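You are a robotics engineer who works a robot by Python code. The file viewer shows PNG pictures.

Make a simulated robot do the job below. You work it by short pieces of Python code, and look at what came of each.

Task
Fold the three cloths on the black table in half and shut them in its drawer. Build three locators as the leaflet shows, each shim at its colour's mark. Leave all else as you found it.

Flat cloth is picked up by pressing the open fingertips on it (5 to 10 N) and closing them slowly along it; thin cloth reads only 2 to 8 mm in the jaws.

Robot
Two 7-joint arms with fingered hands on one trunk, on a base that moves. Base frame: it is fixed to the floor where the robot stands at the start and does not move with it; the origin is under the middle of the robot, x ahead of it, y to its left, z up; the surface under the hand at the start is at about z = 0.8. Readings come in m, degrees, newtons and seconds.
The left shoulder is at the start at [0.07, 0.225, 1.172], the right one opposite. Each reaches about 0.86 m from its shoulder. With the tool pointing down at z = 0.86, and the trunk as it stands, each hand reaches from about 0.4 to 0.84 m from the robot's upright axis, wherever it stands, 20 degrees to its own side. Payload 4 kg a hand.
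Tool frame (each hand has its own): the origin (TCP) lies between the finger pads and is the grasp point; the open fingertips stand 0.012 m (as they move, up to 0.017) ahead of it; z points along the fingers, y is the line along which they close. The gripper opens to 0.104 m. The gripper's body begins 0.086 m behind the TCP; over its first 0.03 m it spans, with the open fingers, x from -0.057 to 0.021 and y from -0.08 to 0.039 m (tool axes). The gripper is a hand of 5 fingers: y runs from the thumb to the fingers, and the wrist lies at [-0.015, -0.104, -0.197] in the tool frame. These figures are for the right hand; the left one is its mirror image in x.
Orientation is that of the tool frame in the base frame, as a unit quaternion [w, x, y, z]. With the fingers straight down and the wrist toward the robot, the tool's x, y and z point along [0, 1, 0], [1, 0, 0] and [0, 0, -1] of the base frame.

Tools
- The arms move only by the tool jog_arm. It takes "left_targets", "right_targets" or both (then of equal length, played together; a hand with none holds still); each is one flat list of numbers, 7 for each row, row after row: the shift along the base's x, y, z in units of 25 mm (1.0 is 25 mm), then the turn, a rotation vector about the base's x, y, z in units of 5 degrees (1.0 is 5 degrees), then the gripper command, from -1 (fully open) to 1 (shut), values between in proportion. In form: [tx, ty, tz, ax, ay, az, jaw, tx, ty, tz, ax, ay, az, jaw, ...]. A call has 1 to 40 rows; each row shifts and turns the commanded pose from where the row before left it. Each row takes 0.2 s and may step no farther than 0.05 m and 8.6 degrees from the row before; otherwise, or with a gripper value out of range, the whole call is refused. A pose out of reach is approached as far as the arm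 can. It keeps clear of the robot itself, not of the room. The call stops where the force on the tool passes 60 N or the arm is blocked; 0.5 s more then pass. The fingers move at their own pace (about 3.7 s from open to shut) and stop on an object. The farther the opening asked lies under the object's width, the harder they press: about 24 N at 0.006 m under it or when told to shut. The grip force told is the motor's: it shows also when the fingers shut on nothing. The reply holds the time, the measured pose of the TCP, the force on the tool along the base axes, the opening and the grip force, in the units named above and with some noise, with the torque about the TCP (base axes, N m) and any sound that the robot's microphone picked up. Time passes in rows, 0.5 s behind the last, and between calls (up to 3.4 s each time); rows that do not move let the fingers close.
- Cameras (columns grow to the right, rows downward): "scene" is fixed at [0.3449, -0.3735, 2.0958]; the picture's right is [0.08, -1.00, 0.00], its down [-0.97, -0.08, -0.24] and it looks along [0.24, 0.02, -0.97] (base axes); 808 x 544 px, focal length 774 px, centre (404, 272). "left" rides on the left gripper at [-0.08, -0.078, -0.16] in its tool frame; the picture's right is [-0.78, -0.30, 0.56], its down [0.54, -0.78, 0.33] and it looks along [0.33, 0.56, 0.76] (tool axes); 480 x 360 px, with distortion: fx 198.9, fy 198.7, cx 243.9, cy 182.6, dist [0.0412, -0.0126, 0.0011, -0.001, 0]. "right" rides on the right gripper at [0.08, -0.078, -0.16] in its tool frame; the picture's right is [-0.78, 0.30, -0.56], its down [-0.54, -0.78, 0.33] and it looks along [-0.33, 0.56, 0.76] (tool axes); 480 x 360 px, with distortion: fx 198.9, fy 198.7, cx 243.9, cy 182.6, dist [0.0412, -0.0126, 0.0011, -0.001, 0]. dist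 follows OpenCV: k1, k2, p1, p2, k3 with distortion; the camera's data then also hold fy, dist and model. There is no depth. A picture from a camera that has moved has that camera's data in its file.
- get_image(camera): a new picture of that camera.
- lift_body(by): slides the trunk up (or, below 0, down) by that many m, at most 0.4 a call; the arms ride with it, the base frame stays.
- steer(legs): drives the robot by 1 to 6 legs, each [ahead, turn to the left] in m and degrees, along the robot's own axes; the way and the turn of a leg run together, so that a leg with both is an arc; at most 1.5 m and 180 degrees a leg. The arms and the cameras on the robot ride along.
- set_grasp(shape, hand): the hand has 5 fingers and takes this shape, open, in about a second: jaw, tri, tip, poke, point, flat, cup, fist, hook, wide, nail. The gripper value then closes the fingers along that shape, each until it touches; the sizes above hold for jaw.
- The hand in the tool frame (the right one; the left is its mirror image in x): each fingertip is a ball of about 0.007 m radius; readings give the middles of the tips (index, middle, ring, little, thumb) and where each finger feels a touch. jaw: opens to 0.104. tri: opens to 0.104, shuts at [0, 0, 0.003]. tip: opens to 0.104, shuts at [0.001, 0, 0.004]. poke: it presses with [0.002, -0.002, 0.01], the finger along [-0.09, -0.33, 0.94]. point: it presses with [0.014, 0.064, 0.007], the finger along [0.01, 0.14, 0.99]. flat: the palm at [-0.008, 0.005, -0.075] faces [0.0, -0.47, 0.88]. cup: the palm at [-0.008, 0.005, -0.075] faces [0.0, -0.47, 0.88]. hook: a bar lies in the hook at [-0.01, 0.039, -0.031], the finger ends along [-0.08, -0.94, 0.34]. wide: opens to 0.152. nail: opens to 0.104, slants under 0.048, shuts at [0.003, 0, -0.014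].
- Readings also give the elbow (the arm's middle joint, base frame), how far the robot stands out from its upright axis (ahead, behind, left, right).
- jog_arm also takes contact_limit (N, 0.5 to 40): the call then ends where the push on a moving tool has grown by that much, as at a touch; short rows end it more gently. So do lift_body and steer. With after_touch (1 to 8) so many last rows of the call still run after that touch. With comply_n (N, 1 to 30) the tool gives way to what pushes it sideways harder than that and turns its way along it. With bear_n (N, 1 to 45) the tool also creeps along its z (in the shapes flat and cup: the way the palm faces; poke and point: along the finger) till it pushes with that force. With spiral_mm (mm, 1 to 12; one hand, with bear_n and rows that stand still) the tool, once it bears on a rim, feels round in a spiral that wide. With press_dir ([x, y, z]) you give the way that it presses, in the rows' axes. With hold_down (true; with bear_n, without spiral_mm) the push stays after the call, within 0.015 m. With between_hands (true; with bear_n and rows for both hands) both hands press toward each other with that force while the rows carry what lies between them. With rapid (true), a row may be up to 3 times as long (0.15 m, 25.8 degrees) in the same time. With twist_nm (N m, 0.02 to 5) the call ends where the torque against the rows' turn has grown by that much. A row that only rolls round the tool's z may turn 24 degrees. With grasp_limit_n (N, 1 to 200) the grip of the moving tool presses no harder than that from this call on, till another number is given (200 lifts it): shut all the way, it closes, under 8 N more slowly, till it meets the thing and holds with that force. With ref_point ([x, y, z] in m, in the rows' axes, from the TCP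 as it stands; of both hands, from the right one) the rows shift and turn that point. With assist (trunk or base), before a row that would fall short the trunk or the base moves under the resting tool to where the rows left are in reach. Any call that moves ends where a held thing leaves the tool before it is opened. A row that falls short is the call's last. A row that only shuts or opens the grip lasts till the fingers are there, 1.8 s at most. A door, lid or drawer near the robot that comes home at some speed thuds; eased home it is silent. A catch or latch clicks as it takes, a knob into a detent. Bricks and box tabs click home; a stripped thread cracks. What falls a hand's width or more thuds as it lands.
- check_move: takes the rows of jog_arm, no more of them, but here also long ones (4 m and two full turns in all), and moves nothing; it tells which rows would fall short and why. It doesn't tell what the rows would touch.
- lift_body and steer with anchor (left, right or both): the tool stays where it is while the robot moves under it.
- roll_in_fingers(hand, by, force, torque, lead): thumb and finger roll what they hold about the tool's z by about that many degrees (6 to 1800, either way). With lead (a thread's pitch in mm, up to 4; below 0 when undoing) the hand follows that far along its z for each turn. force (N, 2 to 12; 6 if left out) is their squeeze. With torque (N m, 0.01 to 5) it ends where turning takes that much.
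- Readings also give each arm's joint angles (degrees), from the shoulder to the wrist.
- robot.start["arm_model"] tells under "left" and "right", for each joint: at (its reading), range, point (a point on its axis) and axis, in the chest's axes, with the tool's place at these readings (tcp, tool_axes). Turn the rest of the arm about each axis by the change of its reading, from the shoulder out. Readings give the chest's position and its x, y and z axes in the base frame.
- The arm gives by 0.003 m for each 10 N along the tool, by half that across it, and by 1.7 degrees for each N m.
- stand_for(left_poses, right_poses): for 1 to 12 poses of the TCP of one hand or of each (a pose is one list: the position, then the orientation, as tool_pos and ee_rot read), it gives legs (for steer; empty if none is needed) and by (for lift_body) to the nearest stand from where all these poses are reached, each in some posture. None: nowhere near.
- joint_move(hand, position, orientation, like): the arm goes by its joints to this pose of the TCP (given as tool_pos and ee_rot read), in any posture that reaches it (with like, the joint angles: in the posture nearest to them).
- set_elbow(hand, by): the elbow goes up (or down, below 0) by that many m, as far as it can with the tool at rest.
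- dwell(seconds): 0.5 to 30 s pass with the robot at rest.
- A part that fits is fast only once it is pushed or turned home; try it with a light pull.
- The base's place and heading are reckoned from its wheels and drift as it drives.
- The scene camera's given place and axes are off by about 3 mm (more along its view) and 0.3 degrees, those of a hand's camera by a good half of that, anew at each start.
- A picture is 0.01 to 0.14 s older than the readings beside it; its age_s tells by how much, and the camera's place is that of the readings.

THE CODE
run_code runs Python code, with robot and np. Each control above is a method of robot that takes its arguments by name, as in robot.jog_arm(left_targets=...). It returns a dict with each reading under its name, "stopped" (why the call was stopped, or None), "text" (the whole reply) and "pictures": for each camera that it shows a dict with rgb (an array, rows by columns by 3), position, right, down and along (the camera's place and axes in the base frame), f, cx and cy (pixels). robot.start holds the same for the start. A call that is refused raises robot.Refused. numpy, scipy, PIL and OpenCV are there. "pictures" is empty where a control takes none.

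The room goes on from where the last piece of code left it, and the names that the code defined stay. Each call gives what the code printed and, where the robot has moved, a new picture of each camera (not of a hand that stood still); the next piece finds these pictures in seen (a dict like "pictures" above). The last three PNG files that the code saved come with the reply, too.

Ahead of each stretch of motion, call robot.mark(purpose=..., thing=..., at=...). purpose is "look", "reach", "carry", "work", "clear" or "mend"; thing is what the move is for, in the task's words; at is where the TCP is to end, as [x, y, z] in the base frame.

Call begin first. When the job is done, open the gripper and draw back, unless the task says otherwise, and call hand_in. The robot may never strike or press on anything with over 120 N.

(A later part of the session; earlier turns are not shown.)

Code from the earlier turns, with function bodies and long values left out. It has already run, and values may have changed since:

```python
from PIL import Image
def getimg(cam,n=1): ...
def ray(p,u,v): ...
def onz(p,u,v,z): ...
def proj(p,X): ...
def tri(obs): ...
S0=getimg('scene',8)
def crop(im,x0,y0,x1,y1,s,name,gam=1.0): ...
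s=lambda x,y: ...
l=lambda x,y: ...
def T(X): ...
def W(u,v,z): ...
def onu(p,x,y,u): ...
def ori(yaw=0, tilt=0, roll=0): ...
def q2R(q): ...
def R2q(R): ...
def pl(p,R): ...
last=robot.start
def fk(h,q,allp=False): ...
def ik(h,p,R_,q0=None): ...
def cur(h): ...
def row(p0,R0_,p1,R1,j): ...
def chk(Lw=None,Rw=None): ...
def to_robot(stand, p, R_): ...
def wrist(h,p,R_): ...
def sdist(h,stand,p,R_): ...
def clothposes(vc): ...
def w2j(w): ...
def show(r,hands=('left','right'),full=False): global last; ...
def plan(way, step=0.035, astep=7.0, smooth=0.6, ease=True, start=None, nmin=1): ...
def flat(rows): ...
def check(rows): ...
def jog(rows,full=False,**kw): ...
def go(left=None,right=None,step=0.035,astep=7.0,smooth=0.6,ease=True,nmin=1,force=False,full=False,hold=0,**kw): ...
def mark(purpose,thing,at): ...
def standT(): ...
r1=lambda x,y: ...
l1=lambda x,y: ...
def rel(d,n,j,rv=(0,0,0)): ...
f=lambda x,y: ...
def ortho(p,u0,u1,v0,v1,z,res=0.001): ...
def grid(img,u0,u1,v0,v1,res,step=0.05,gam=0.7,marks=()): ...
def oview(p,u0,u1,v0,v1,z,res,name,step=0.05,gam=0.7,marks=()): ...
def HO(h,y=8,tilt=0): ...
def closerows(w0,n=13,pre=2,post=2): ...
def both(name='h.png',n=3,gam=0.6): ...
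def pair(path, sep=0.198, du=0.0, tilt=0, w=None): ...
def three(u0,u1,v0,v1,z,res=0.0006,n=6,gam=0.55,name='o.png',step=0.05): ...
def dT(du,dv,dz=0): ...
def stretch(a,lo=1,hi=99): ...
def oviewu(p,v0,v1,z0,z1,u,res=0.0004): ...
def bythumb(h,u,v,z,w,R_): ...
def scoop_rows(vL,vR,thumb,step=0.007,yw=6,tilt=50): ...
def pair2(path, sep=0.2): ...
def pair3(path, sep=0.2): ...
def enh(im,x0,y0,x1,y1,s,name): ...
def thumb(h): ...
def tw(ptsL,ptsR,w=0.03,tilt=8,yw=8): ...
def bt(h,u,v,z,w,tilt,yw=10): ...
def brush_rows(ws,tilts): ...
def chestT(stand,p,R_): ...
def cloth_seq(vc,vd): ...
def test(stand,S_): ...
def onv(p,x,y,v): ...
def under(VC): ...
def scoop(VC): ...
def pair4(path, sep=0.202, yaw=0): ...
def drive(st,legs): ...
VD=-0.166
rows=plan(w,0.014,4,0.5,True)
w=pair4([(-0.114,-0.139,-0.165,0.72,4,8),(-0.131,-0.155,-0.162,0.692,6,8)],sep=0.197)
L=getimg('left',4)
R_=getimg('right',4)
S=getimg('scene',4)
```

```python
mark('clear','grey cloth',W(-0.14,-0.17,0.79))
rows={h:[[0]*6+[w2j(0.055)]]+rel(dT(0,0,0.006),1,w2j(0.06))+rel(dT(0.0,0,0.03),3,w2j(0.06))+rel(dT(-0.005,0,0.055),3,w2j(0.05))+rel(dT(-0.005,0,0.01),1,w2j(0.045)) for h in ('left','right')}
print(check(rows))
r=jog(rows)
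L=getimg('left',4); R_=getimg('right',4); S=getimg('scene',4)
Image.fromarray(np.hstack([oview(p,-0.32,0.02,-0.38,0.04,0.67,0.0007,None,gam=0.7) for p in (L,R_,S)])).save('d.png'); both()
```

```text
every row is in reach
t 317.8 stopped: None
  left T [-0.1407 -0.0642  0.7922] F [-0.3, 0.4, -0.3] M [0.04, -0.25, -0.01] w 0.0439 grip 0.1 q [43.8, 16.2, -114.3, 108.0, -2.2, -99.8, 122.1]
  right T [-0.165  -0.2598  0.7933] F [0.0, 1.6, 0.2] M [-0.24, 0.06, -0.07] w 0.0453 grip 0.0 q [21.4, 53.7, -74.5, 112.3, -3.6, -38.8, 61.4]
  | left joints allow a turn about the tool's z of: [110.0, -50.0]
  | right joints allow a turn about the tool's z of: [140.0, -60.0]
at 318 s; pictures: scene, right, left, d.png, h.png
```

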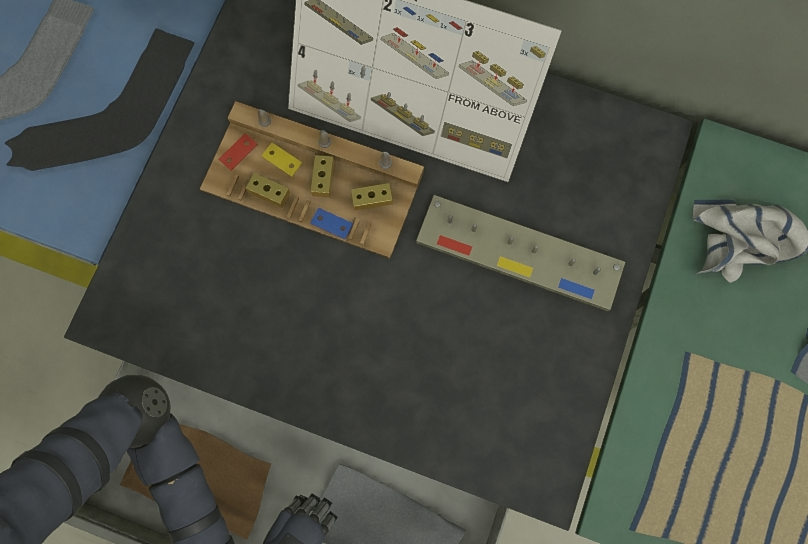

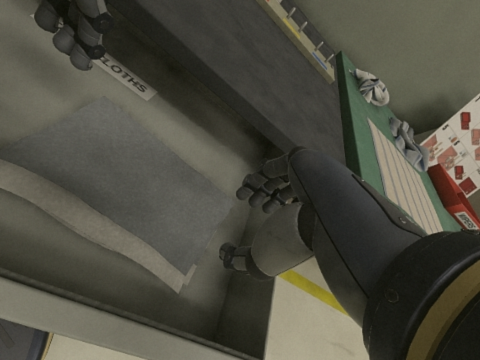

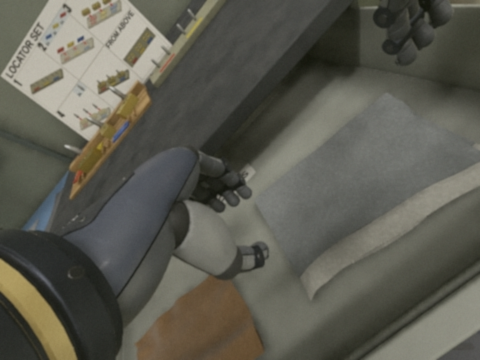

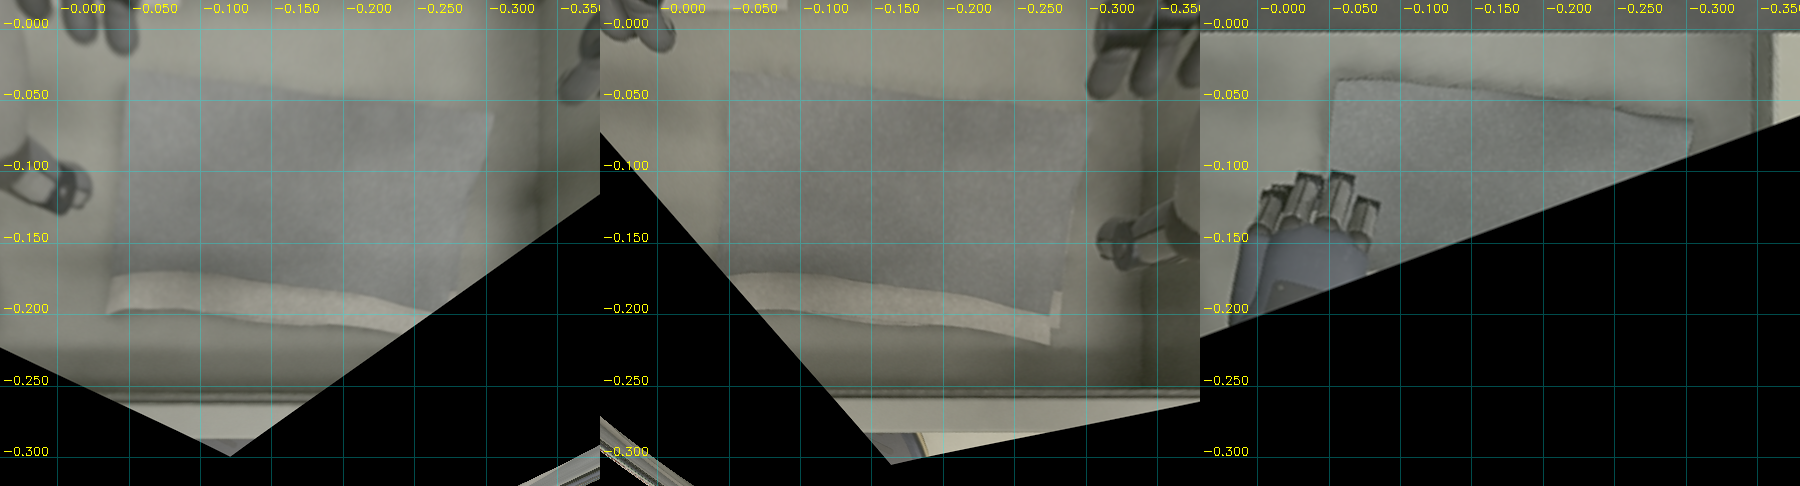

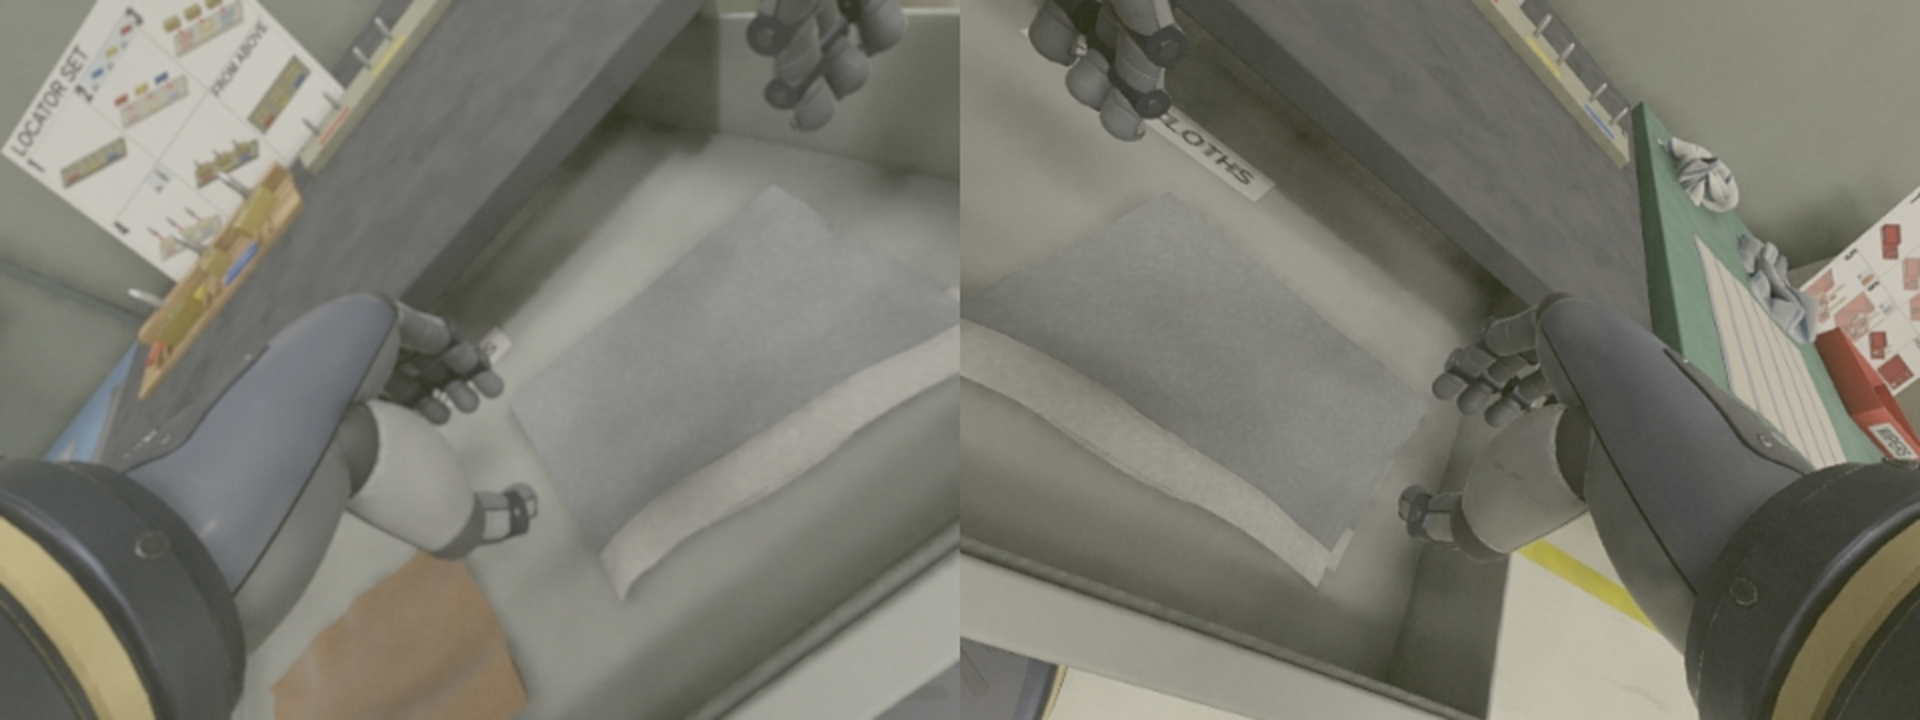

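```python
wayR=[(W(-0.21,-0.25,0.825),ori(0,12),0.02),(W(-0.30,-0.22,0.82),ori(0,22),0.0),(W(-0.32,-0.19,0.77),ori(0,30),0.0),(W(-0.30,-0.18,0.728),ori(0,35),0.0)]
wayL=[(W(-0.13,-0.04,0.85),ori(-16,8),0.045),(W(-0.10,0.04,0.91),ori(-22,12),0.045),(W(-0.09,0.11,0.95),ori(-26,16),0.045),(W(-0.09,0.16,0.97),ori(-26,20),0.045)]
rows=plan({'left':wayL,'right':wayR},0.025,6,0.7,True); print(len(rows['left']),check(rows))
print(chk(None,[(x[0],x[1]) for x in wayR]+[(W(-0.2,-0.18,0.728),ori(0,40)),(W(-0.1,-0.18,0.728),ori(0,46)),(W(0.006,-0.18,0.725),ori(0,52))]))
```

```text
14 left hand would fall short: row 9, 10, 11, 12, 13, 14 (row 9: joint 4 at its end (1 is at the shoulder); short by 0.007 m and 0.0 degrees; the last pose is in reach with the trunk moved by 0.05 m; with assist the robot looks for a place from which the rows are in reach)
every row is in reach
at 318 s; pictures: scene
```

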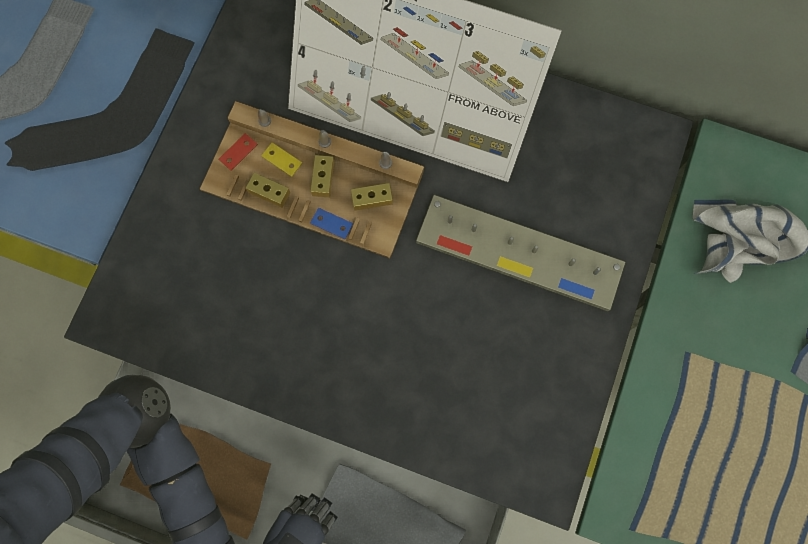

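```python
mark('reach','drawer',W(-0.30,-0.18,0.728))
wayL=[(W(-0.11,-0.04,0.855),ori(-16,8),0.045),(W(-0.04,0.04,0.92),ori(-22,12),0.045),(W(0.03,0.13,0.965),ori(-26,16),0.045),(W(0.075,0.2,0.99),ori(-26,20),0.045)]
r=go(left=wayL,right=wayR,step=0.025,astep=6,smooth=0.7)
print(T(last['left_elbow']),T(last['right_elbow']))
R_=getimg('right',4); enh(R_,0,0,480,360,3,'a.png')
```

```text
t 321.9 stopped: None
  left T [0.0742 0.2004 0.9901] F [-0.6, 1.2, -0.8] M [-0.12, -0.21, -0.18] w 0.0439 grip 0.0 q [72.8, 97.5, -116.2, 136.7, -15.6, -40.9, 98.9]
  right T [-0.2996 -0.1804  0.7282] F [-0.3, 0.6, 2.3] M [0.05, 0.5, -0.07] w 0.0 grip 2.5 q [-14.0, 45.9, -70.8, 91.6, -106.9, -49.6, 135.3]
  | left joints allow a turn about the tool's z of: [40.0, -100.0]
  | right joints allow a turn about the tool's z of: [210.0, -250.0]
[-0.1558  0.5356  1.304 ] [-0.6265 -0.3509  1.067 ]
at 322 s; pictures: scene, right, left, a.png
```

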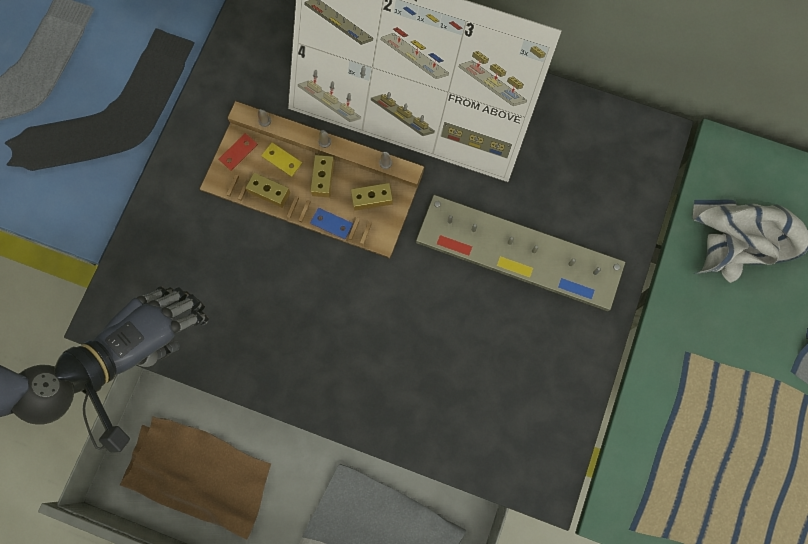

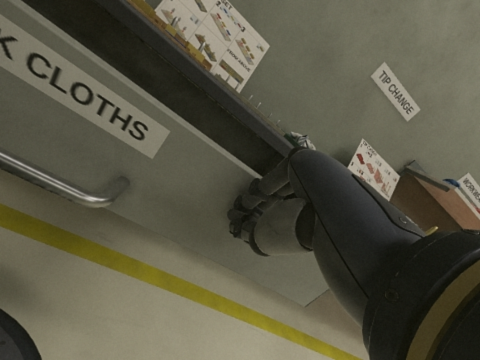

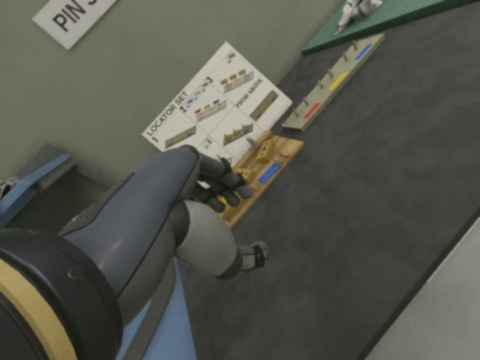

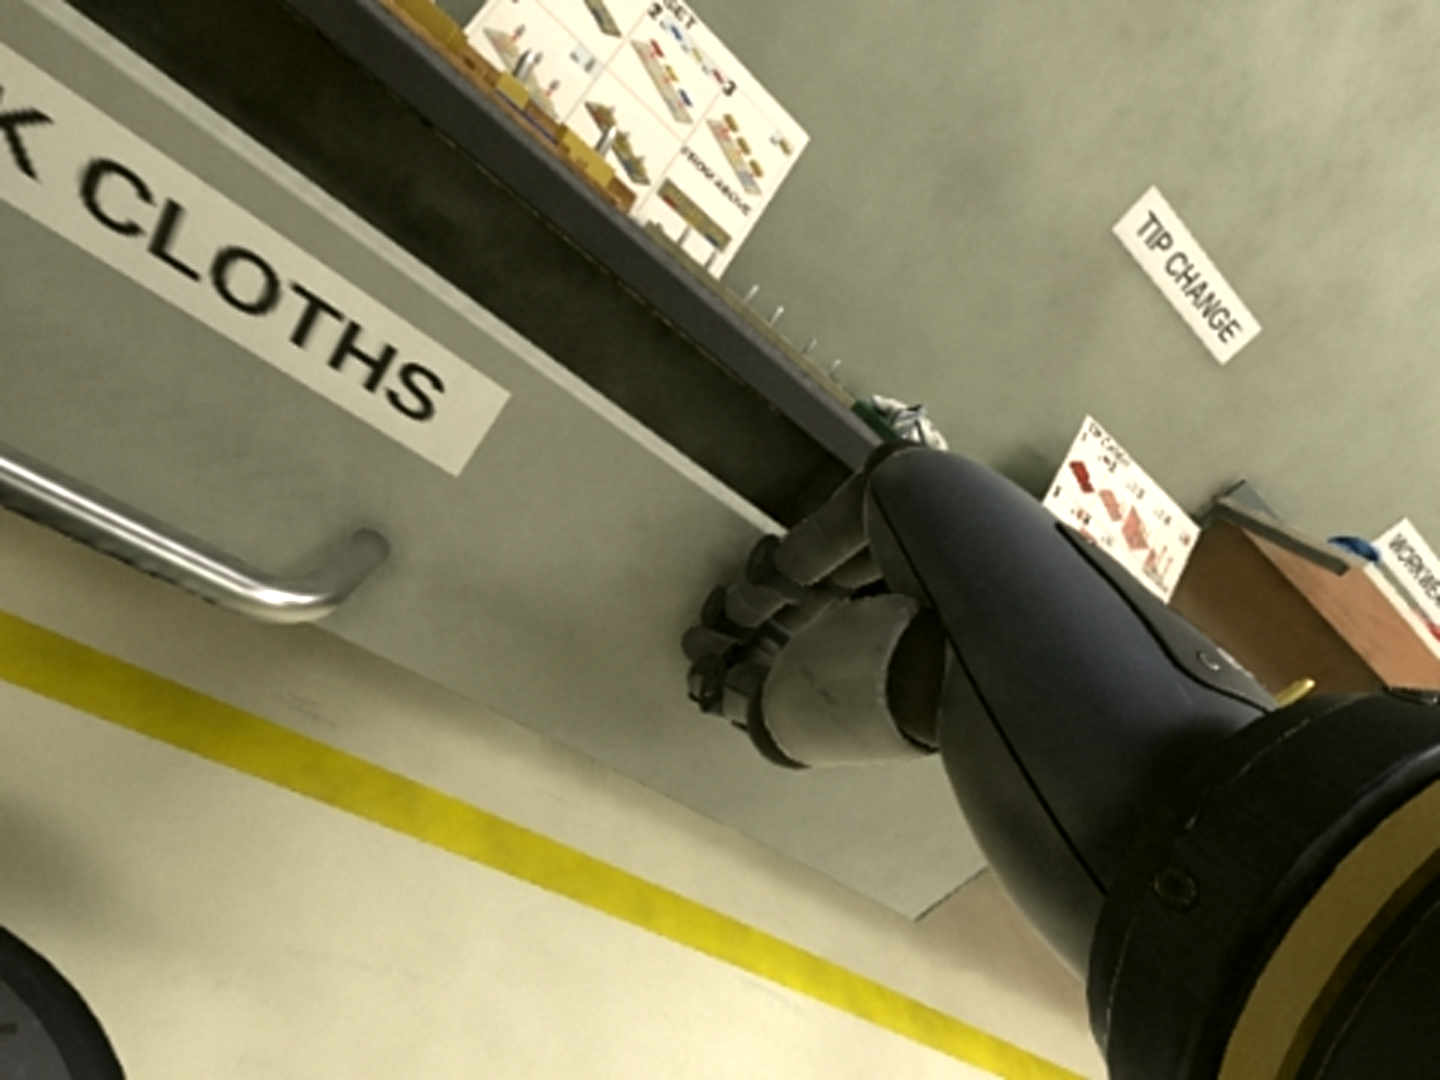

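```python
mark('work','drawer',W(0.002,-0.18,0.725))
S_before=getimg('scene',4)
w=[(W(-0.28,-0.18,0.728),ori(0,35),0.0),(W(-0.2,-0.18,0.728),ori(0,39),0.0),(W(-0.1,-0.18,0.727),ori(0,45),0.0),(W(-0.028,-0.18,0.725),ori(0,50),0.0)]
rows=plan({'right':w},0.02,6,0.5,True)
first=rel(dT(0.016,0,0),3,1.0)
p,R2=cur('right'); rows=plan({'right':w[1:]},0.02,6,0.5,True,start={'right':(p+dT(0.016,0,0),R2)})
rows['right']=first+rows['right']; print(len(rows['right']),check(rows))
r=jog(rows)
R_=getimg('right',4); enh(R_,0,0,480,360,3,'a.png')
```

```text
18 every row is in reach
t 326.0 stopped: None
  right T [-0.0368 -0.1795  0.7252] F [-15.4, 4.9, 6.2] M [-0.16, 0.1, -0.19] w 0.0 grip 3.4 q [13.8, 18.7, -73.3, 57.9, -113.7, -47.4, 151.8]
  | right_touch: [[0.0031, 0.0001, 0.0065], [-0.012, 0.0189, -0.0022], [-0.0293, 0.0208, -0.0048], -, -]
  | right joints allow a turn about the tool's z of: [110.0, -140.0]
at 326 s; pictures: scene, right, a.png
```

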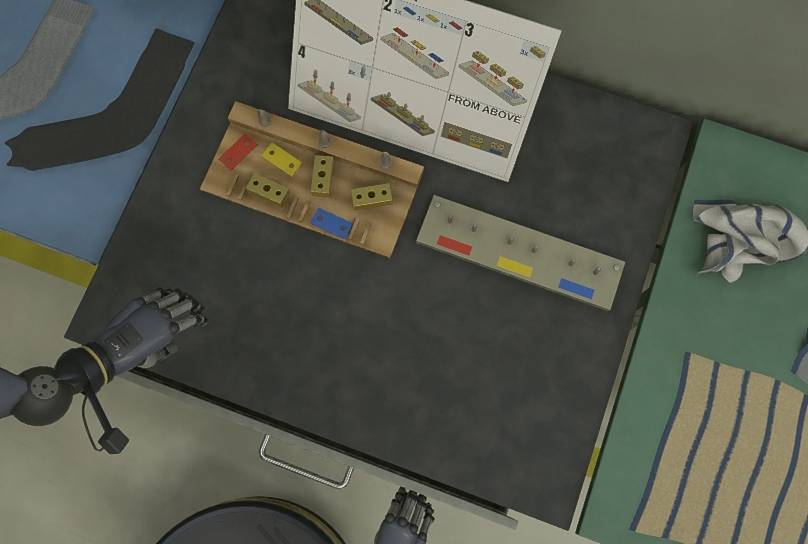

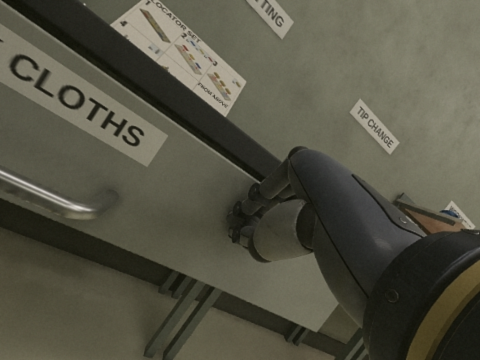

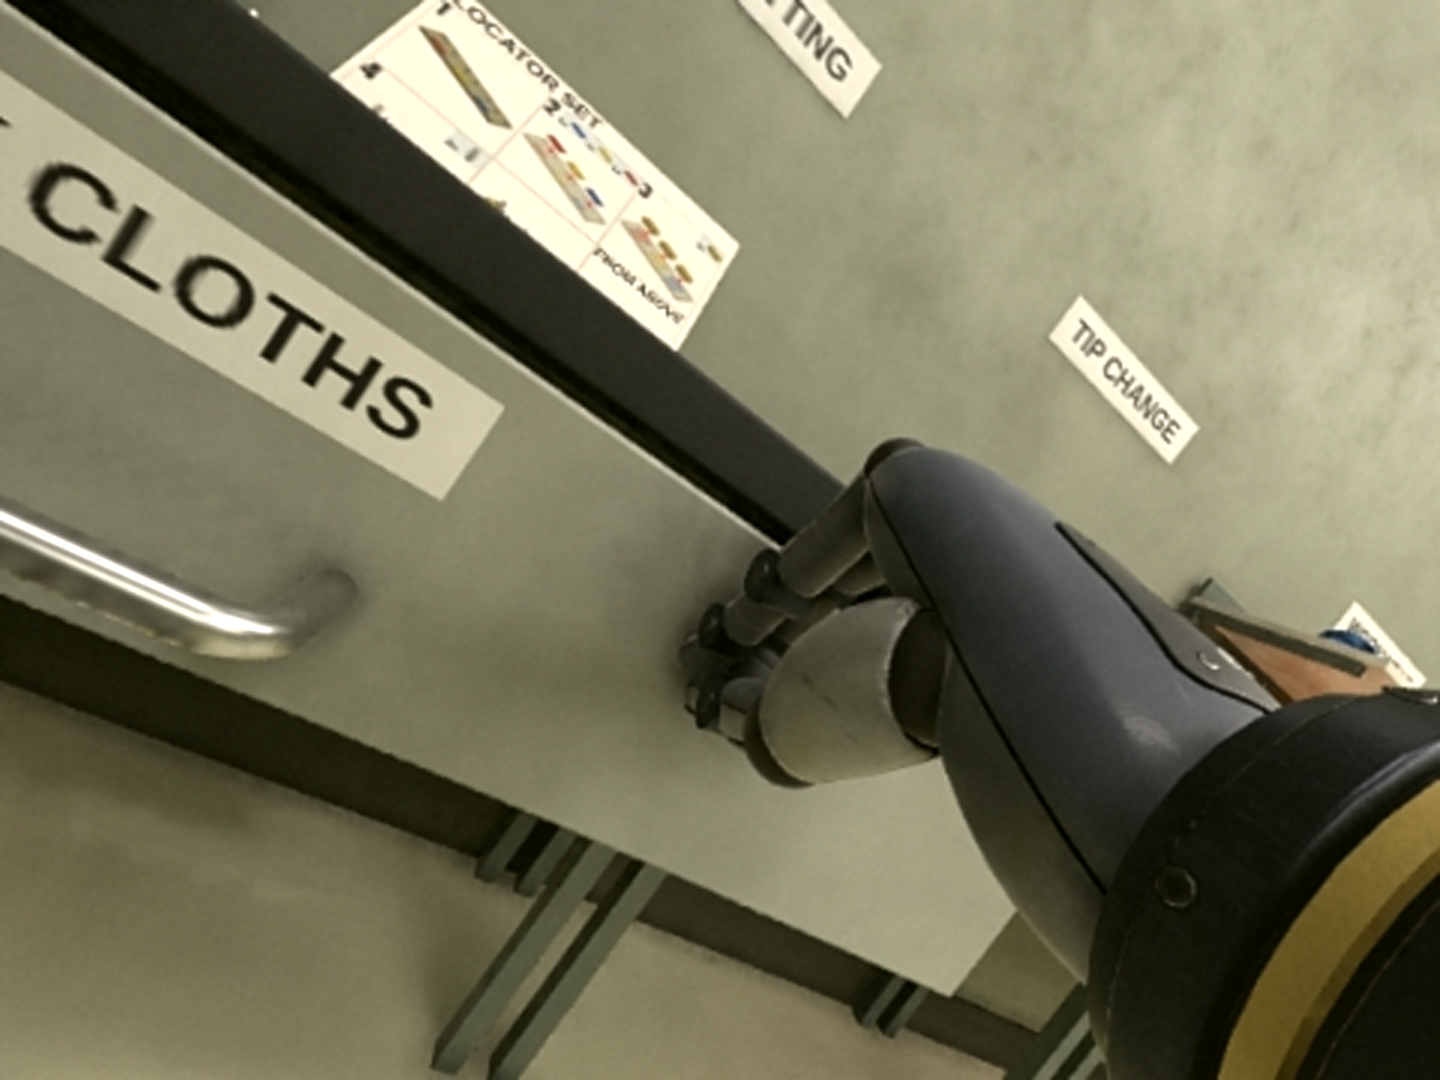

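```python
r=jog({'right':rel(dT(0.06,0,0),14,1.0)},contact_limit=14)
S=getimg('scene',6); R_=getimg('right',4); enh(R_,0,0,480,360,3,'a.png')
Image.fromarray(np.hstack([oview(p,-0.08,0.03,-0.4,0.4,0.683,0.0005,None) for p in (S0,)]+[])).save('b.png')
Image.fromarray(np.vstack([oview(p,-0.08,0.03,-0.2,0.2,0.683,0.0003,None,step=0.01) for p in (S0,S)])).save('b.png')
```

```text
t 328.8 stopped: stopped in row 11 (right hand): the force on the tool changed by as much as was asked; the commanded pose now lies on the row's line, as far along as the tool got
  right T [-0.0029 -0.1804  0.7231] F [-5.7, 3.2, 0.5] M [-0.07, 0.54, -0.02] w 0.0007 grip 3.3 q [17.6, 14.3, -74.2, 50.9, -113.8, -47.1, 154.5]
  | right_touch: [[0.0033, 0.0011, 0.0073], [-0.0108, 0.0188, -0.002], -, -, -]
  | right joints allow a turn about the tool's z of: [100.0, -140.0]
  | stopped in row 11 (right hand): the force on the tool changed by as much as was asked; the commanded pose now lies on the row's line, as far along as the tool got
at 329 s; pictures: scene, right, a.png, b.png
```

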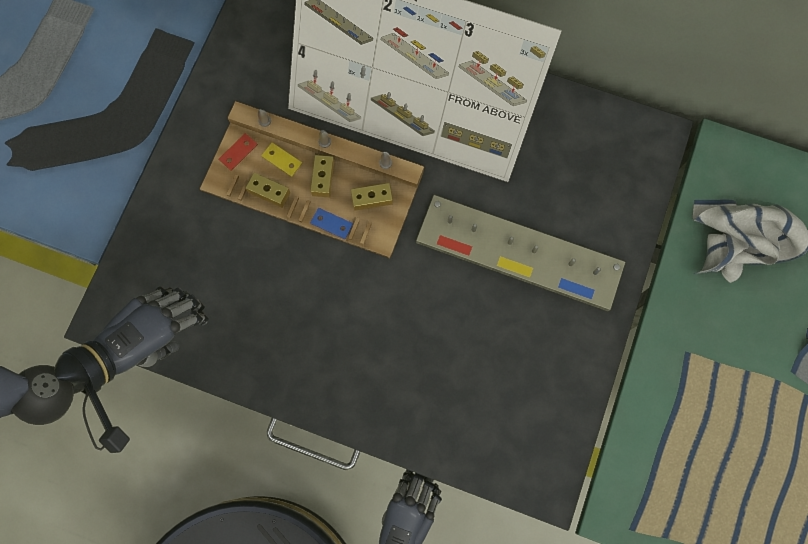

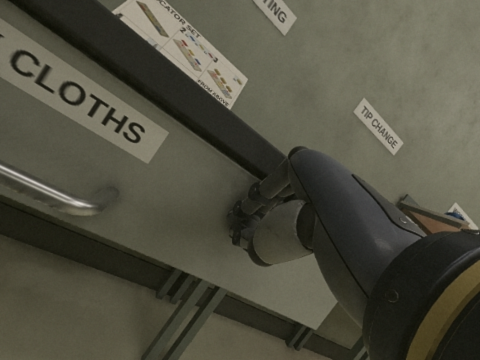

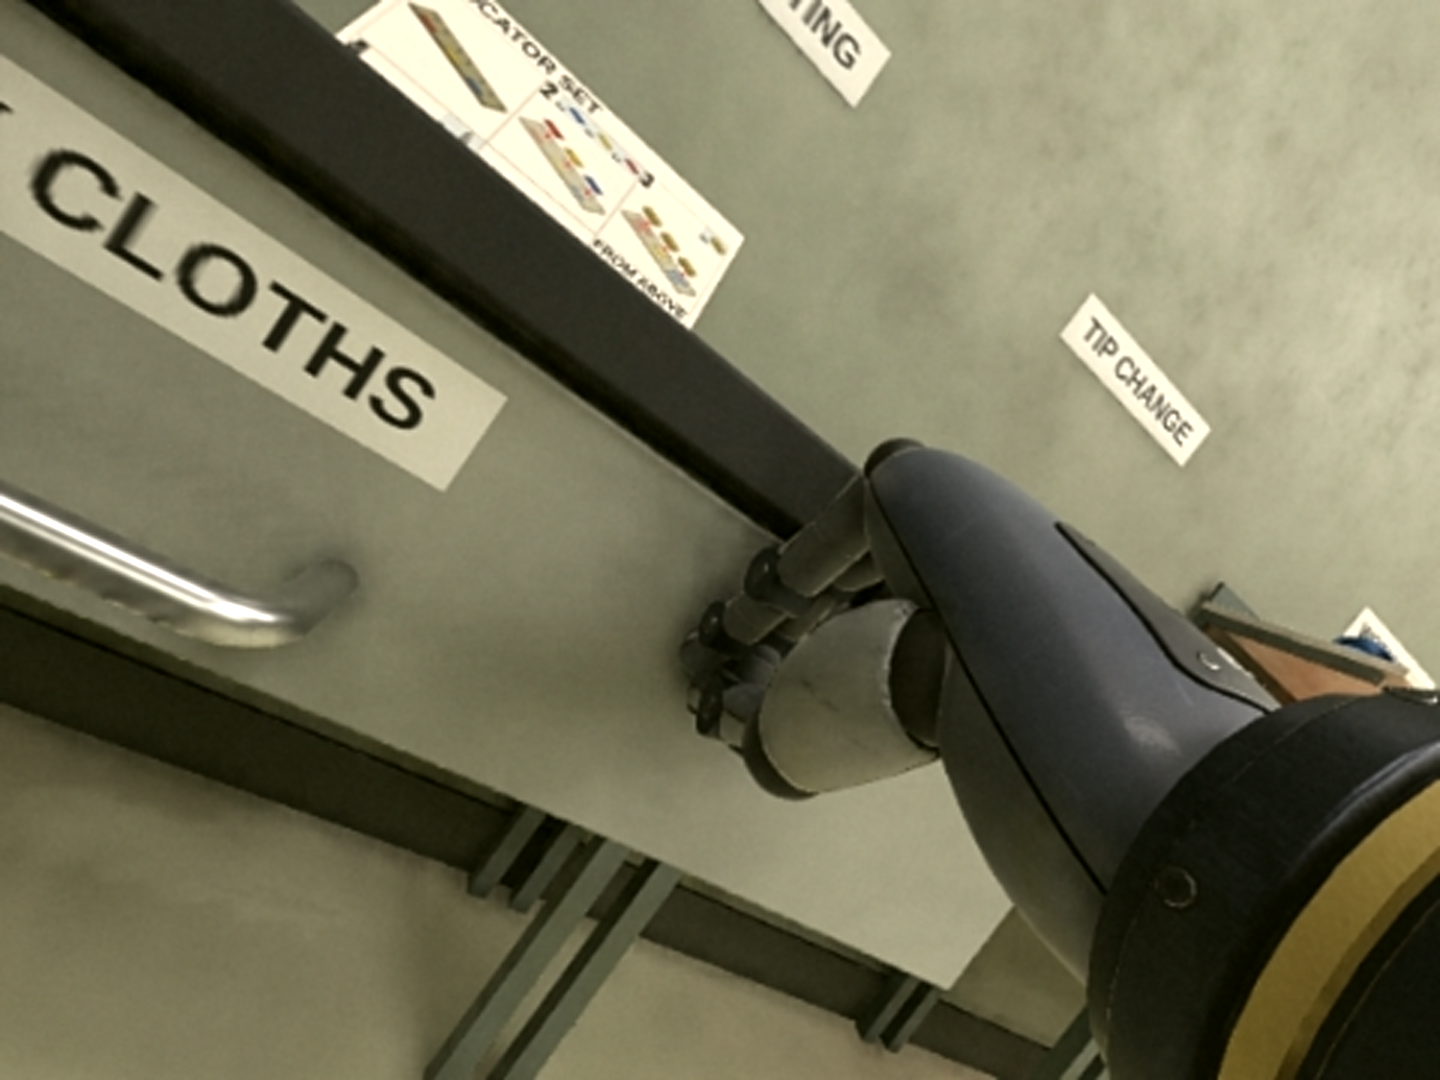

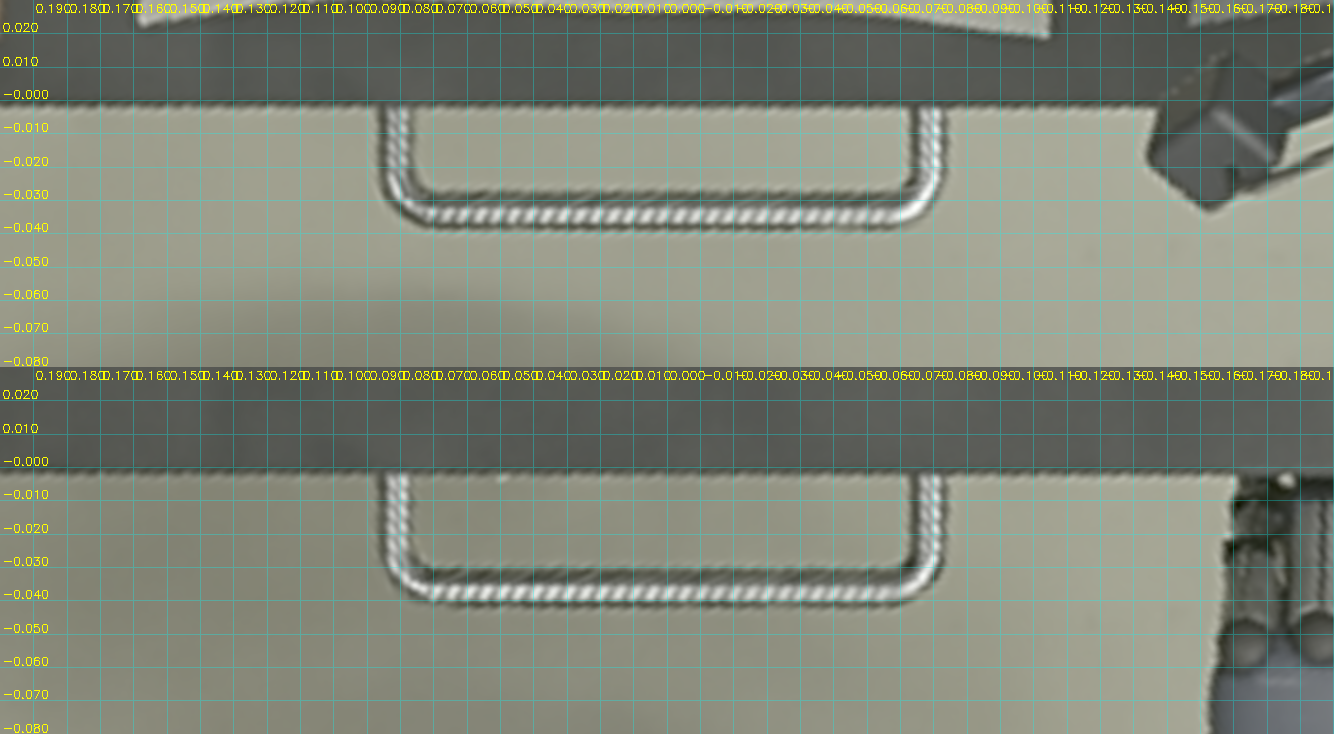

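```python
r=jog({'right':rel(dT(0.022,0,0),8,1.0)},contact_limit=32)
S=getimg('scene',6)
Image.fromarray(np.vstack([oview(p,-0.08,0.03,-0.2,0.2,0.683,0.0003,None,step=0.01) for p in (S0,S)])).save('b.png')
```

```text
t 331.1 stopped: stopped in row 8 (right hand): the force on the tool changed by as much as was asked; the commanded pose now lies on the row's line, as far along as the tool got
  right T [ 0.0007 -0.1796  0.7197] F [-7.0, 4.8, 1.1] M [-0.04, 0.47, -0.26] w 0.0005 grip 2.9 q [18.4, 12.5, -75.3, 47.1, -114.5, -49.2, 156.6]
  | right_touch: [[0.0022, 0.0002, 0.007], [-0.0121, 0.0196, -0.003], -, -, -]
  | right joints allow a turn about the tool's z of: [90.0, -140.0]
  | heard: thud
  | stopped in row 8 (right hand): the force on the tool changed by as much as was asked; the commanded pose now lies on the row's line, as far along as the tool got
at 331 s; pictures: scene, right, b.png
```

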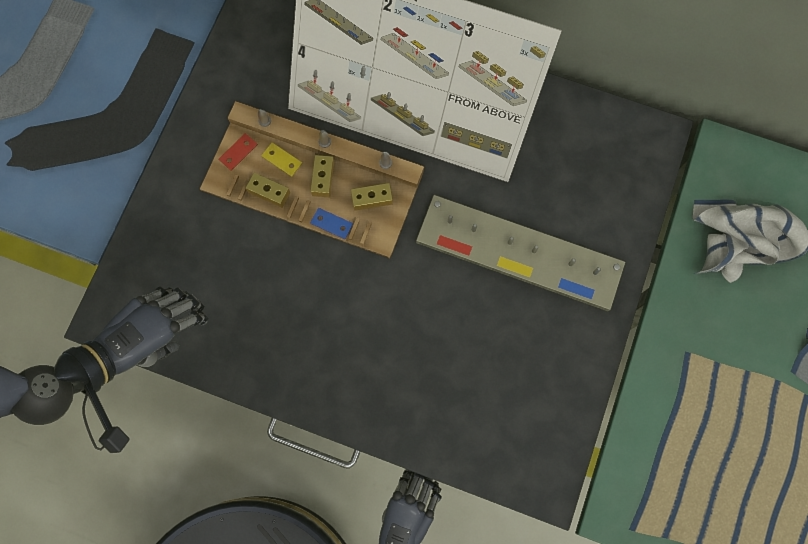

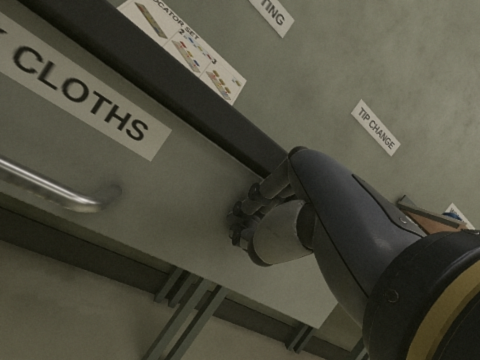

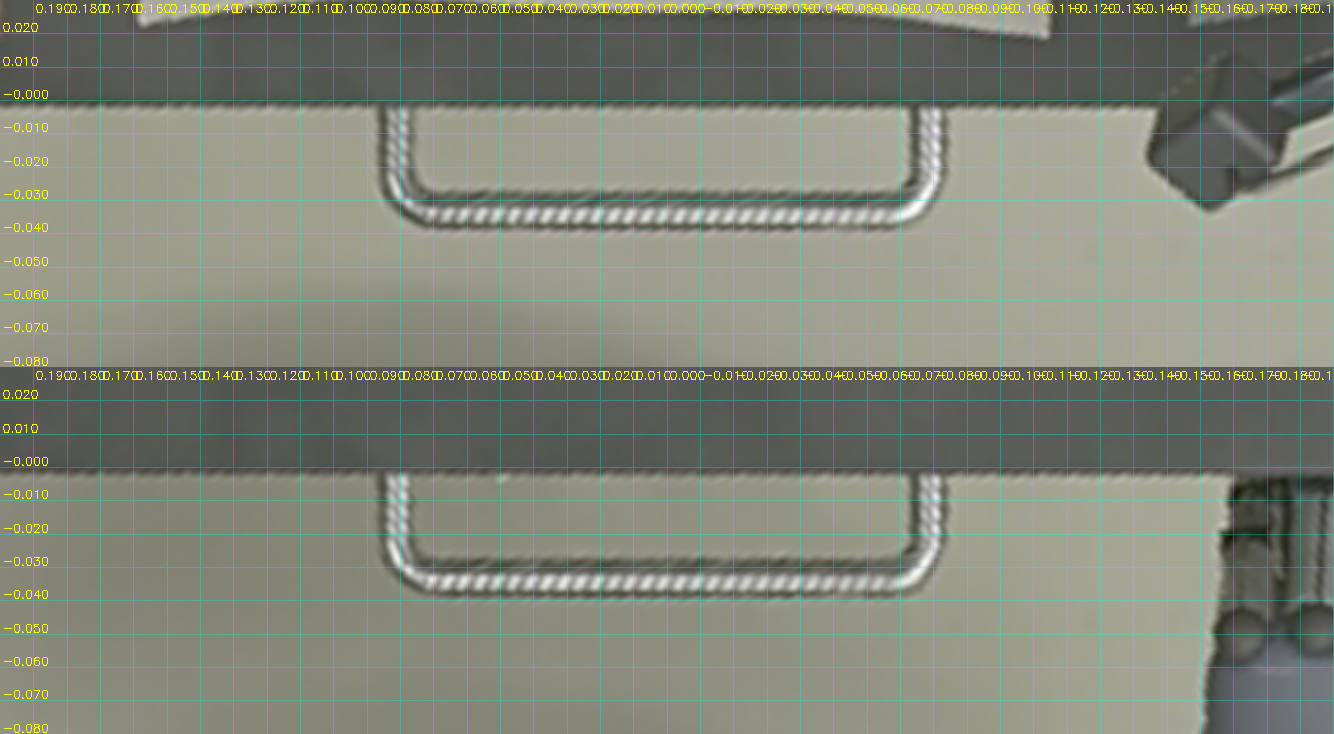

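```python
SL=getimg('scene',30)
oview(SL,0.30,0.51,-0.04,0.35,0.812,0.00022,'a.png',step=0.02,gam=0.8)
oview(SL,0.34,0.48,-0.42,-0.03,0.82,0.00022,'b.png',step=0.02,gam=0.8)
enh(SL,280,0,570,190,6,'c.png')
```

```text
at 331 s; pictures: a.png, b.png, c.png
```

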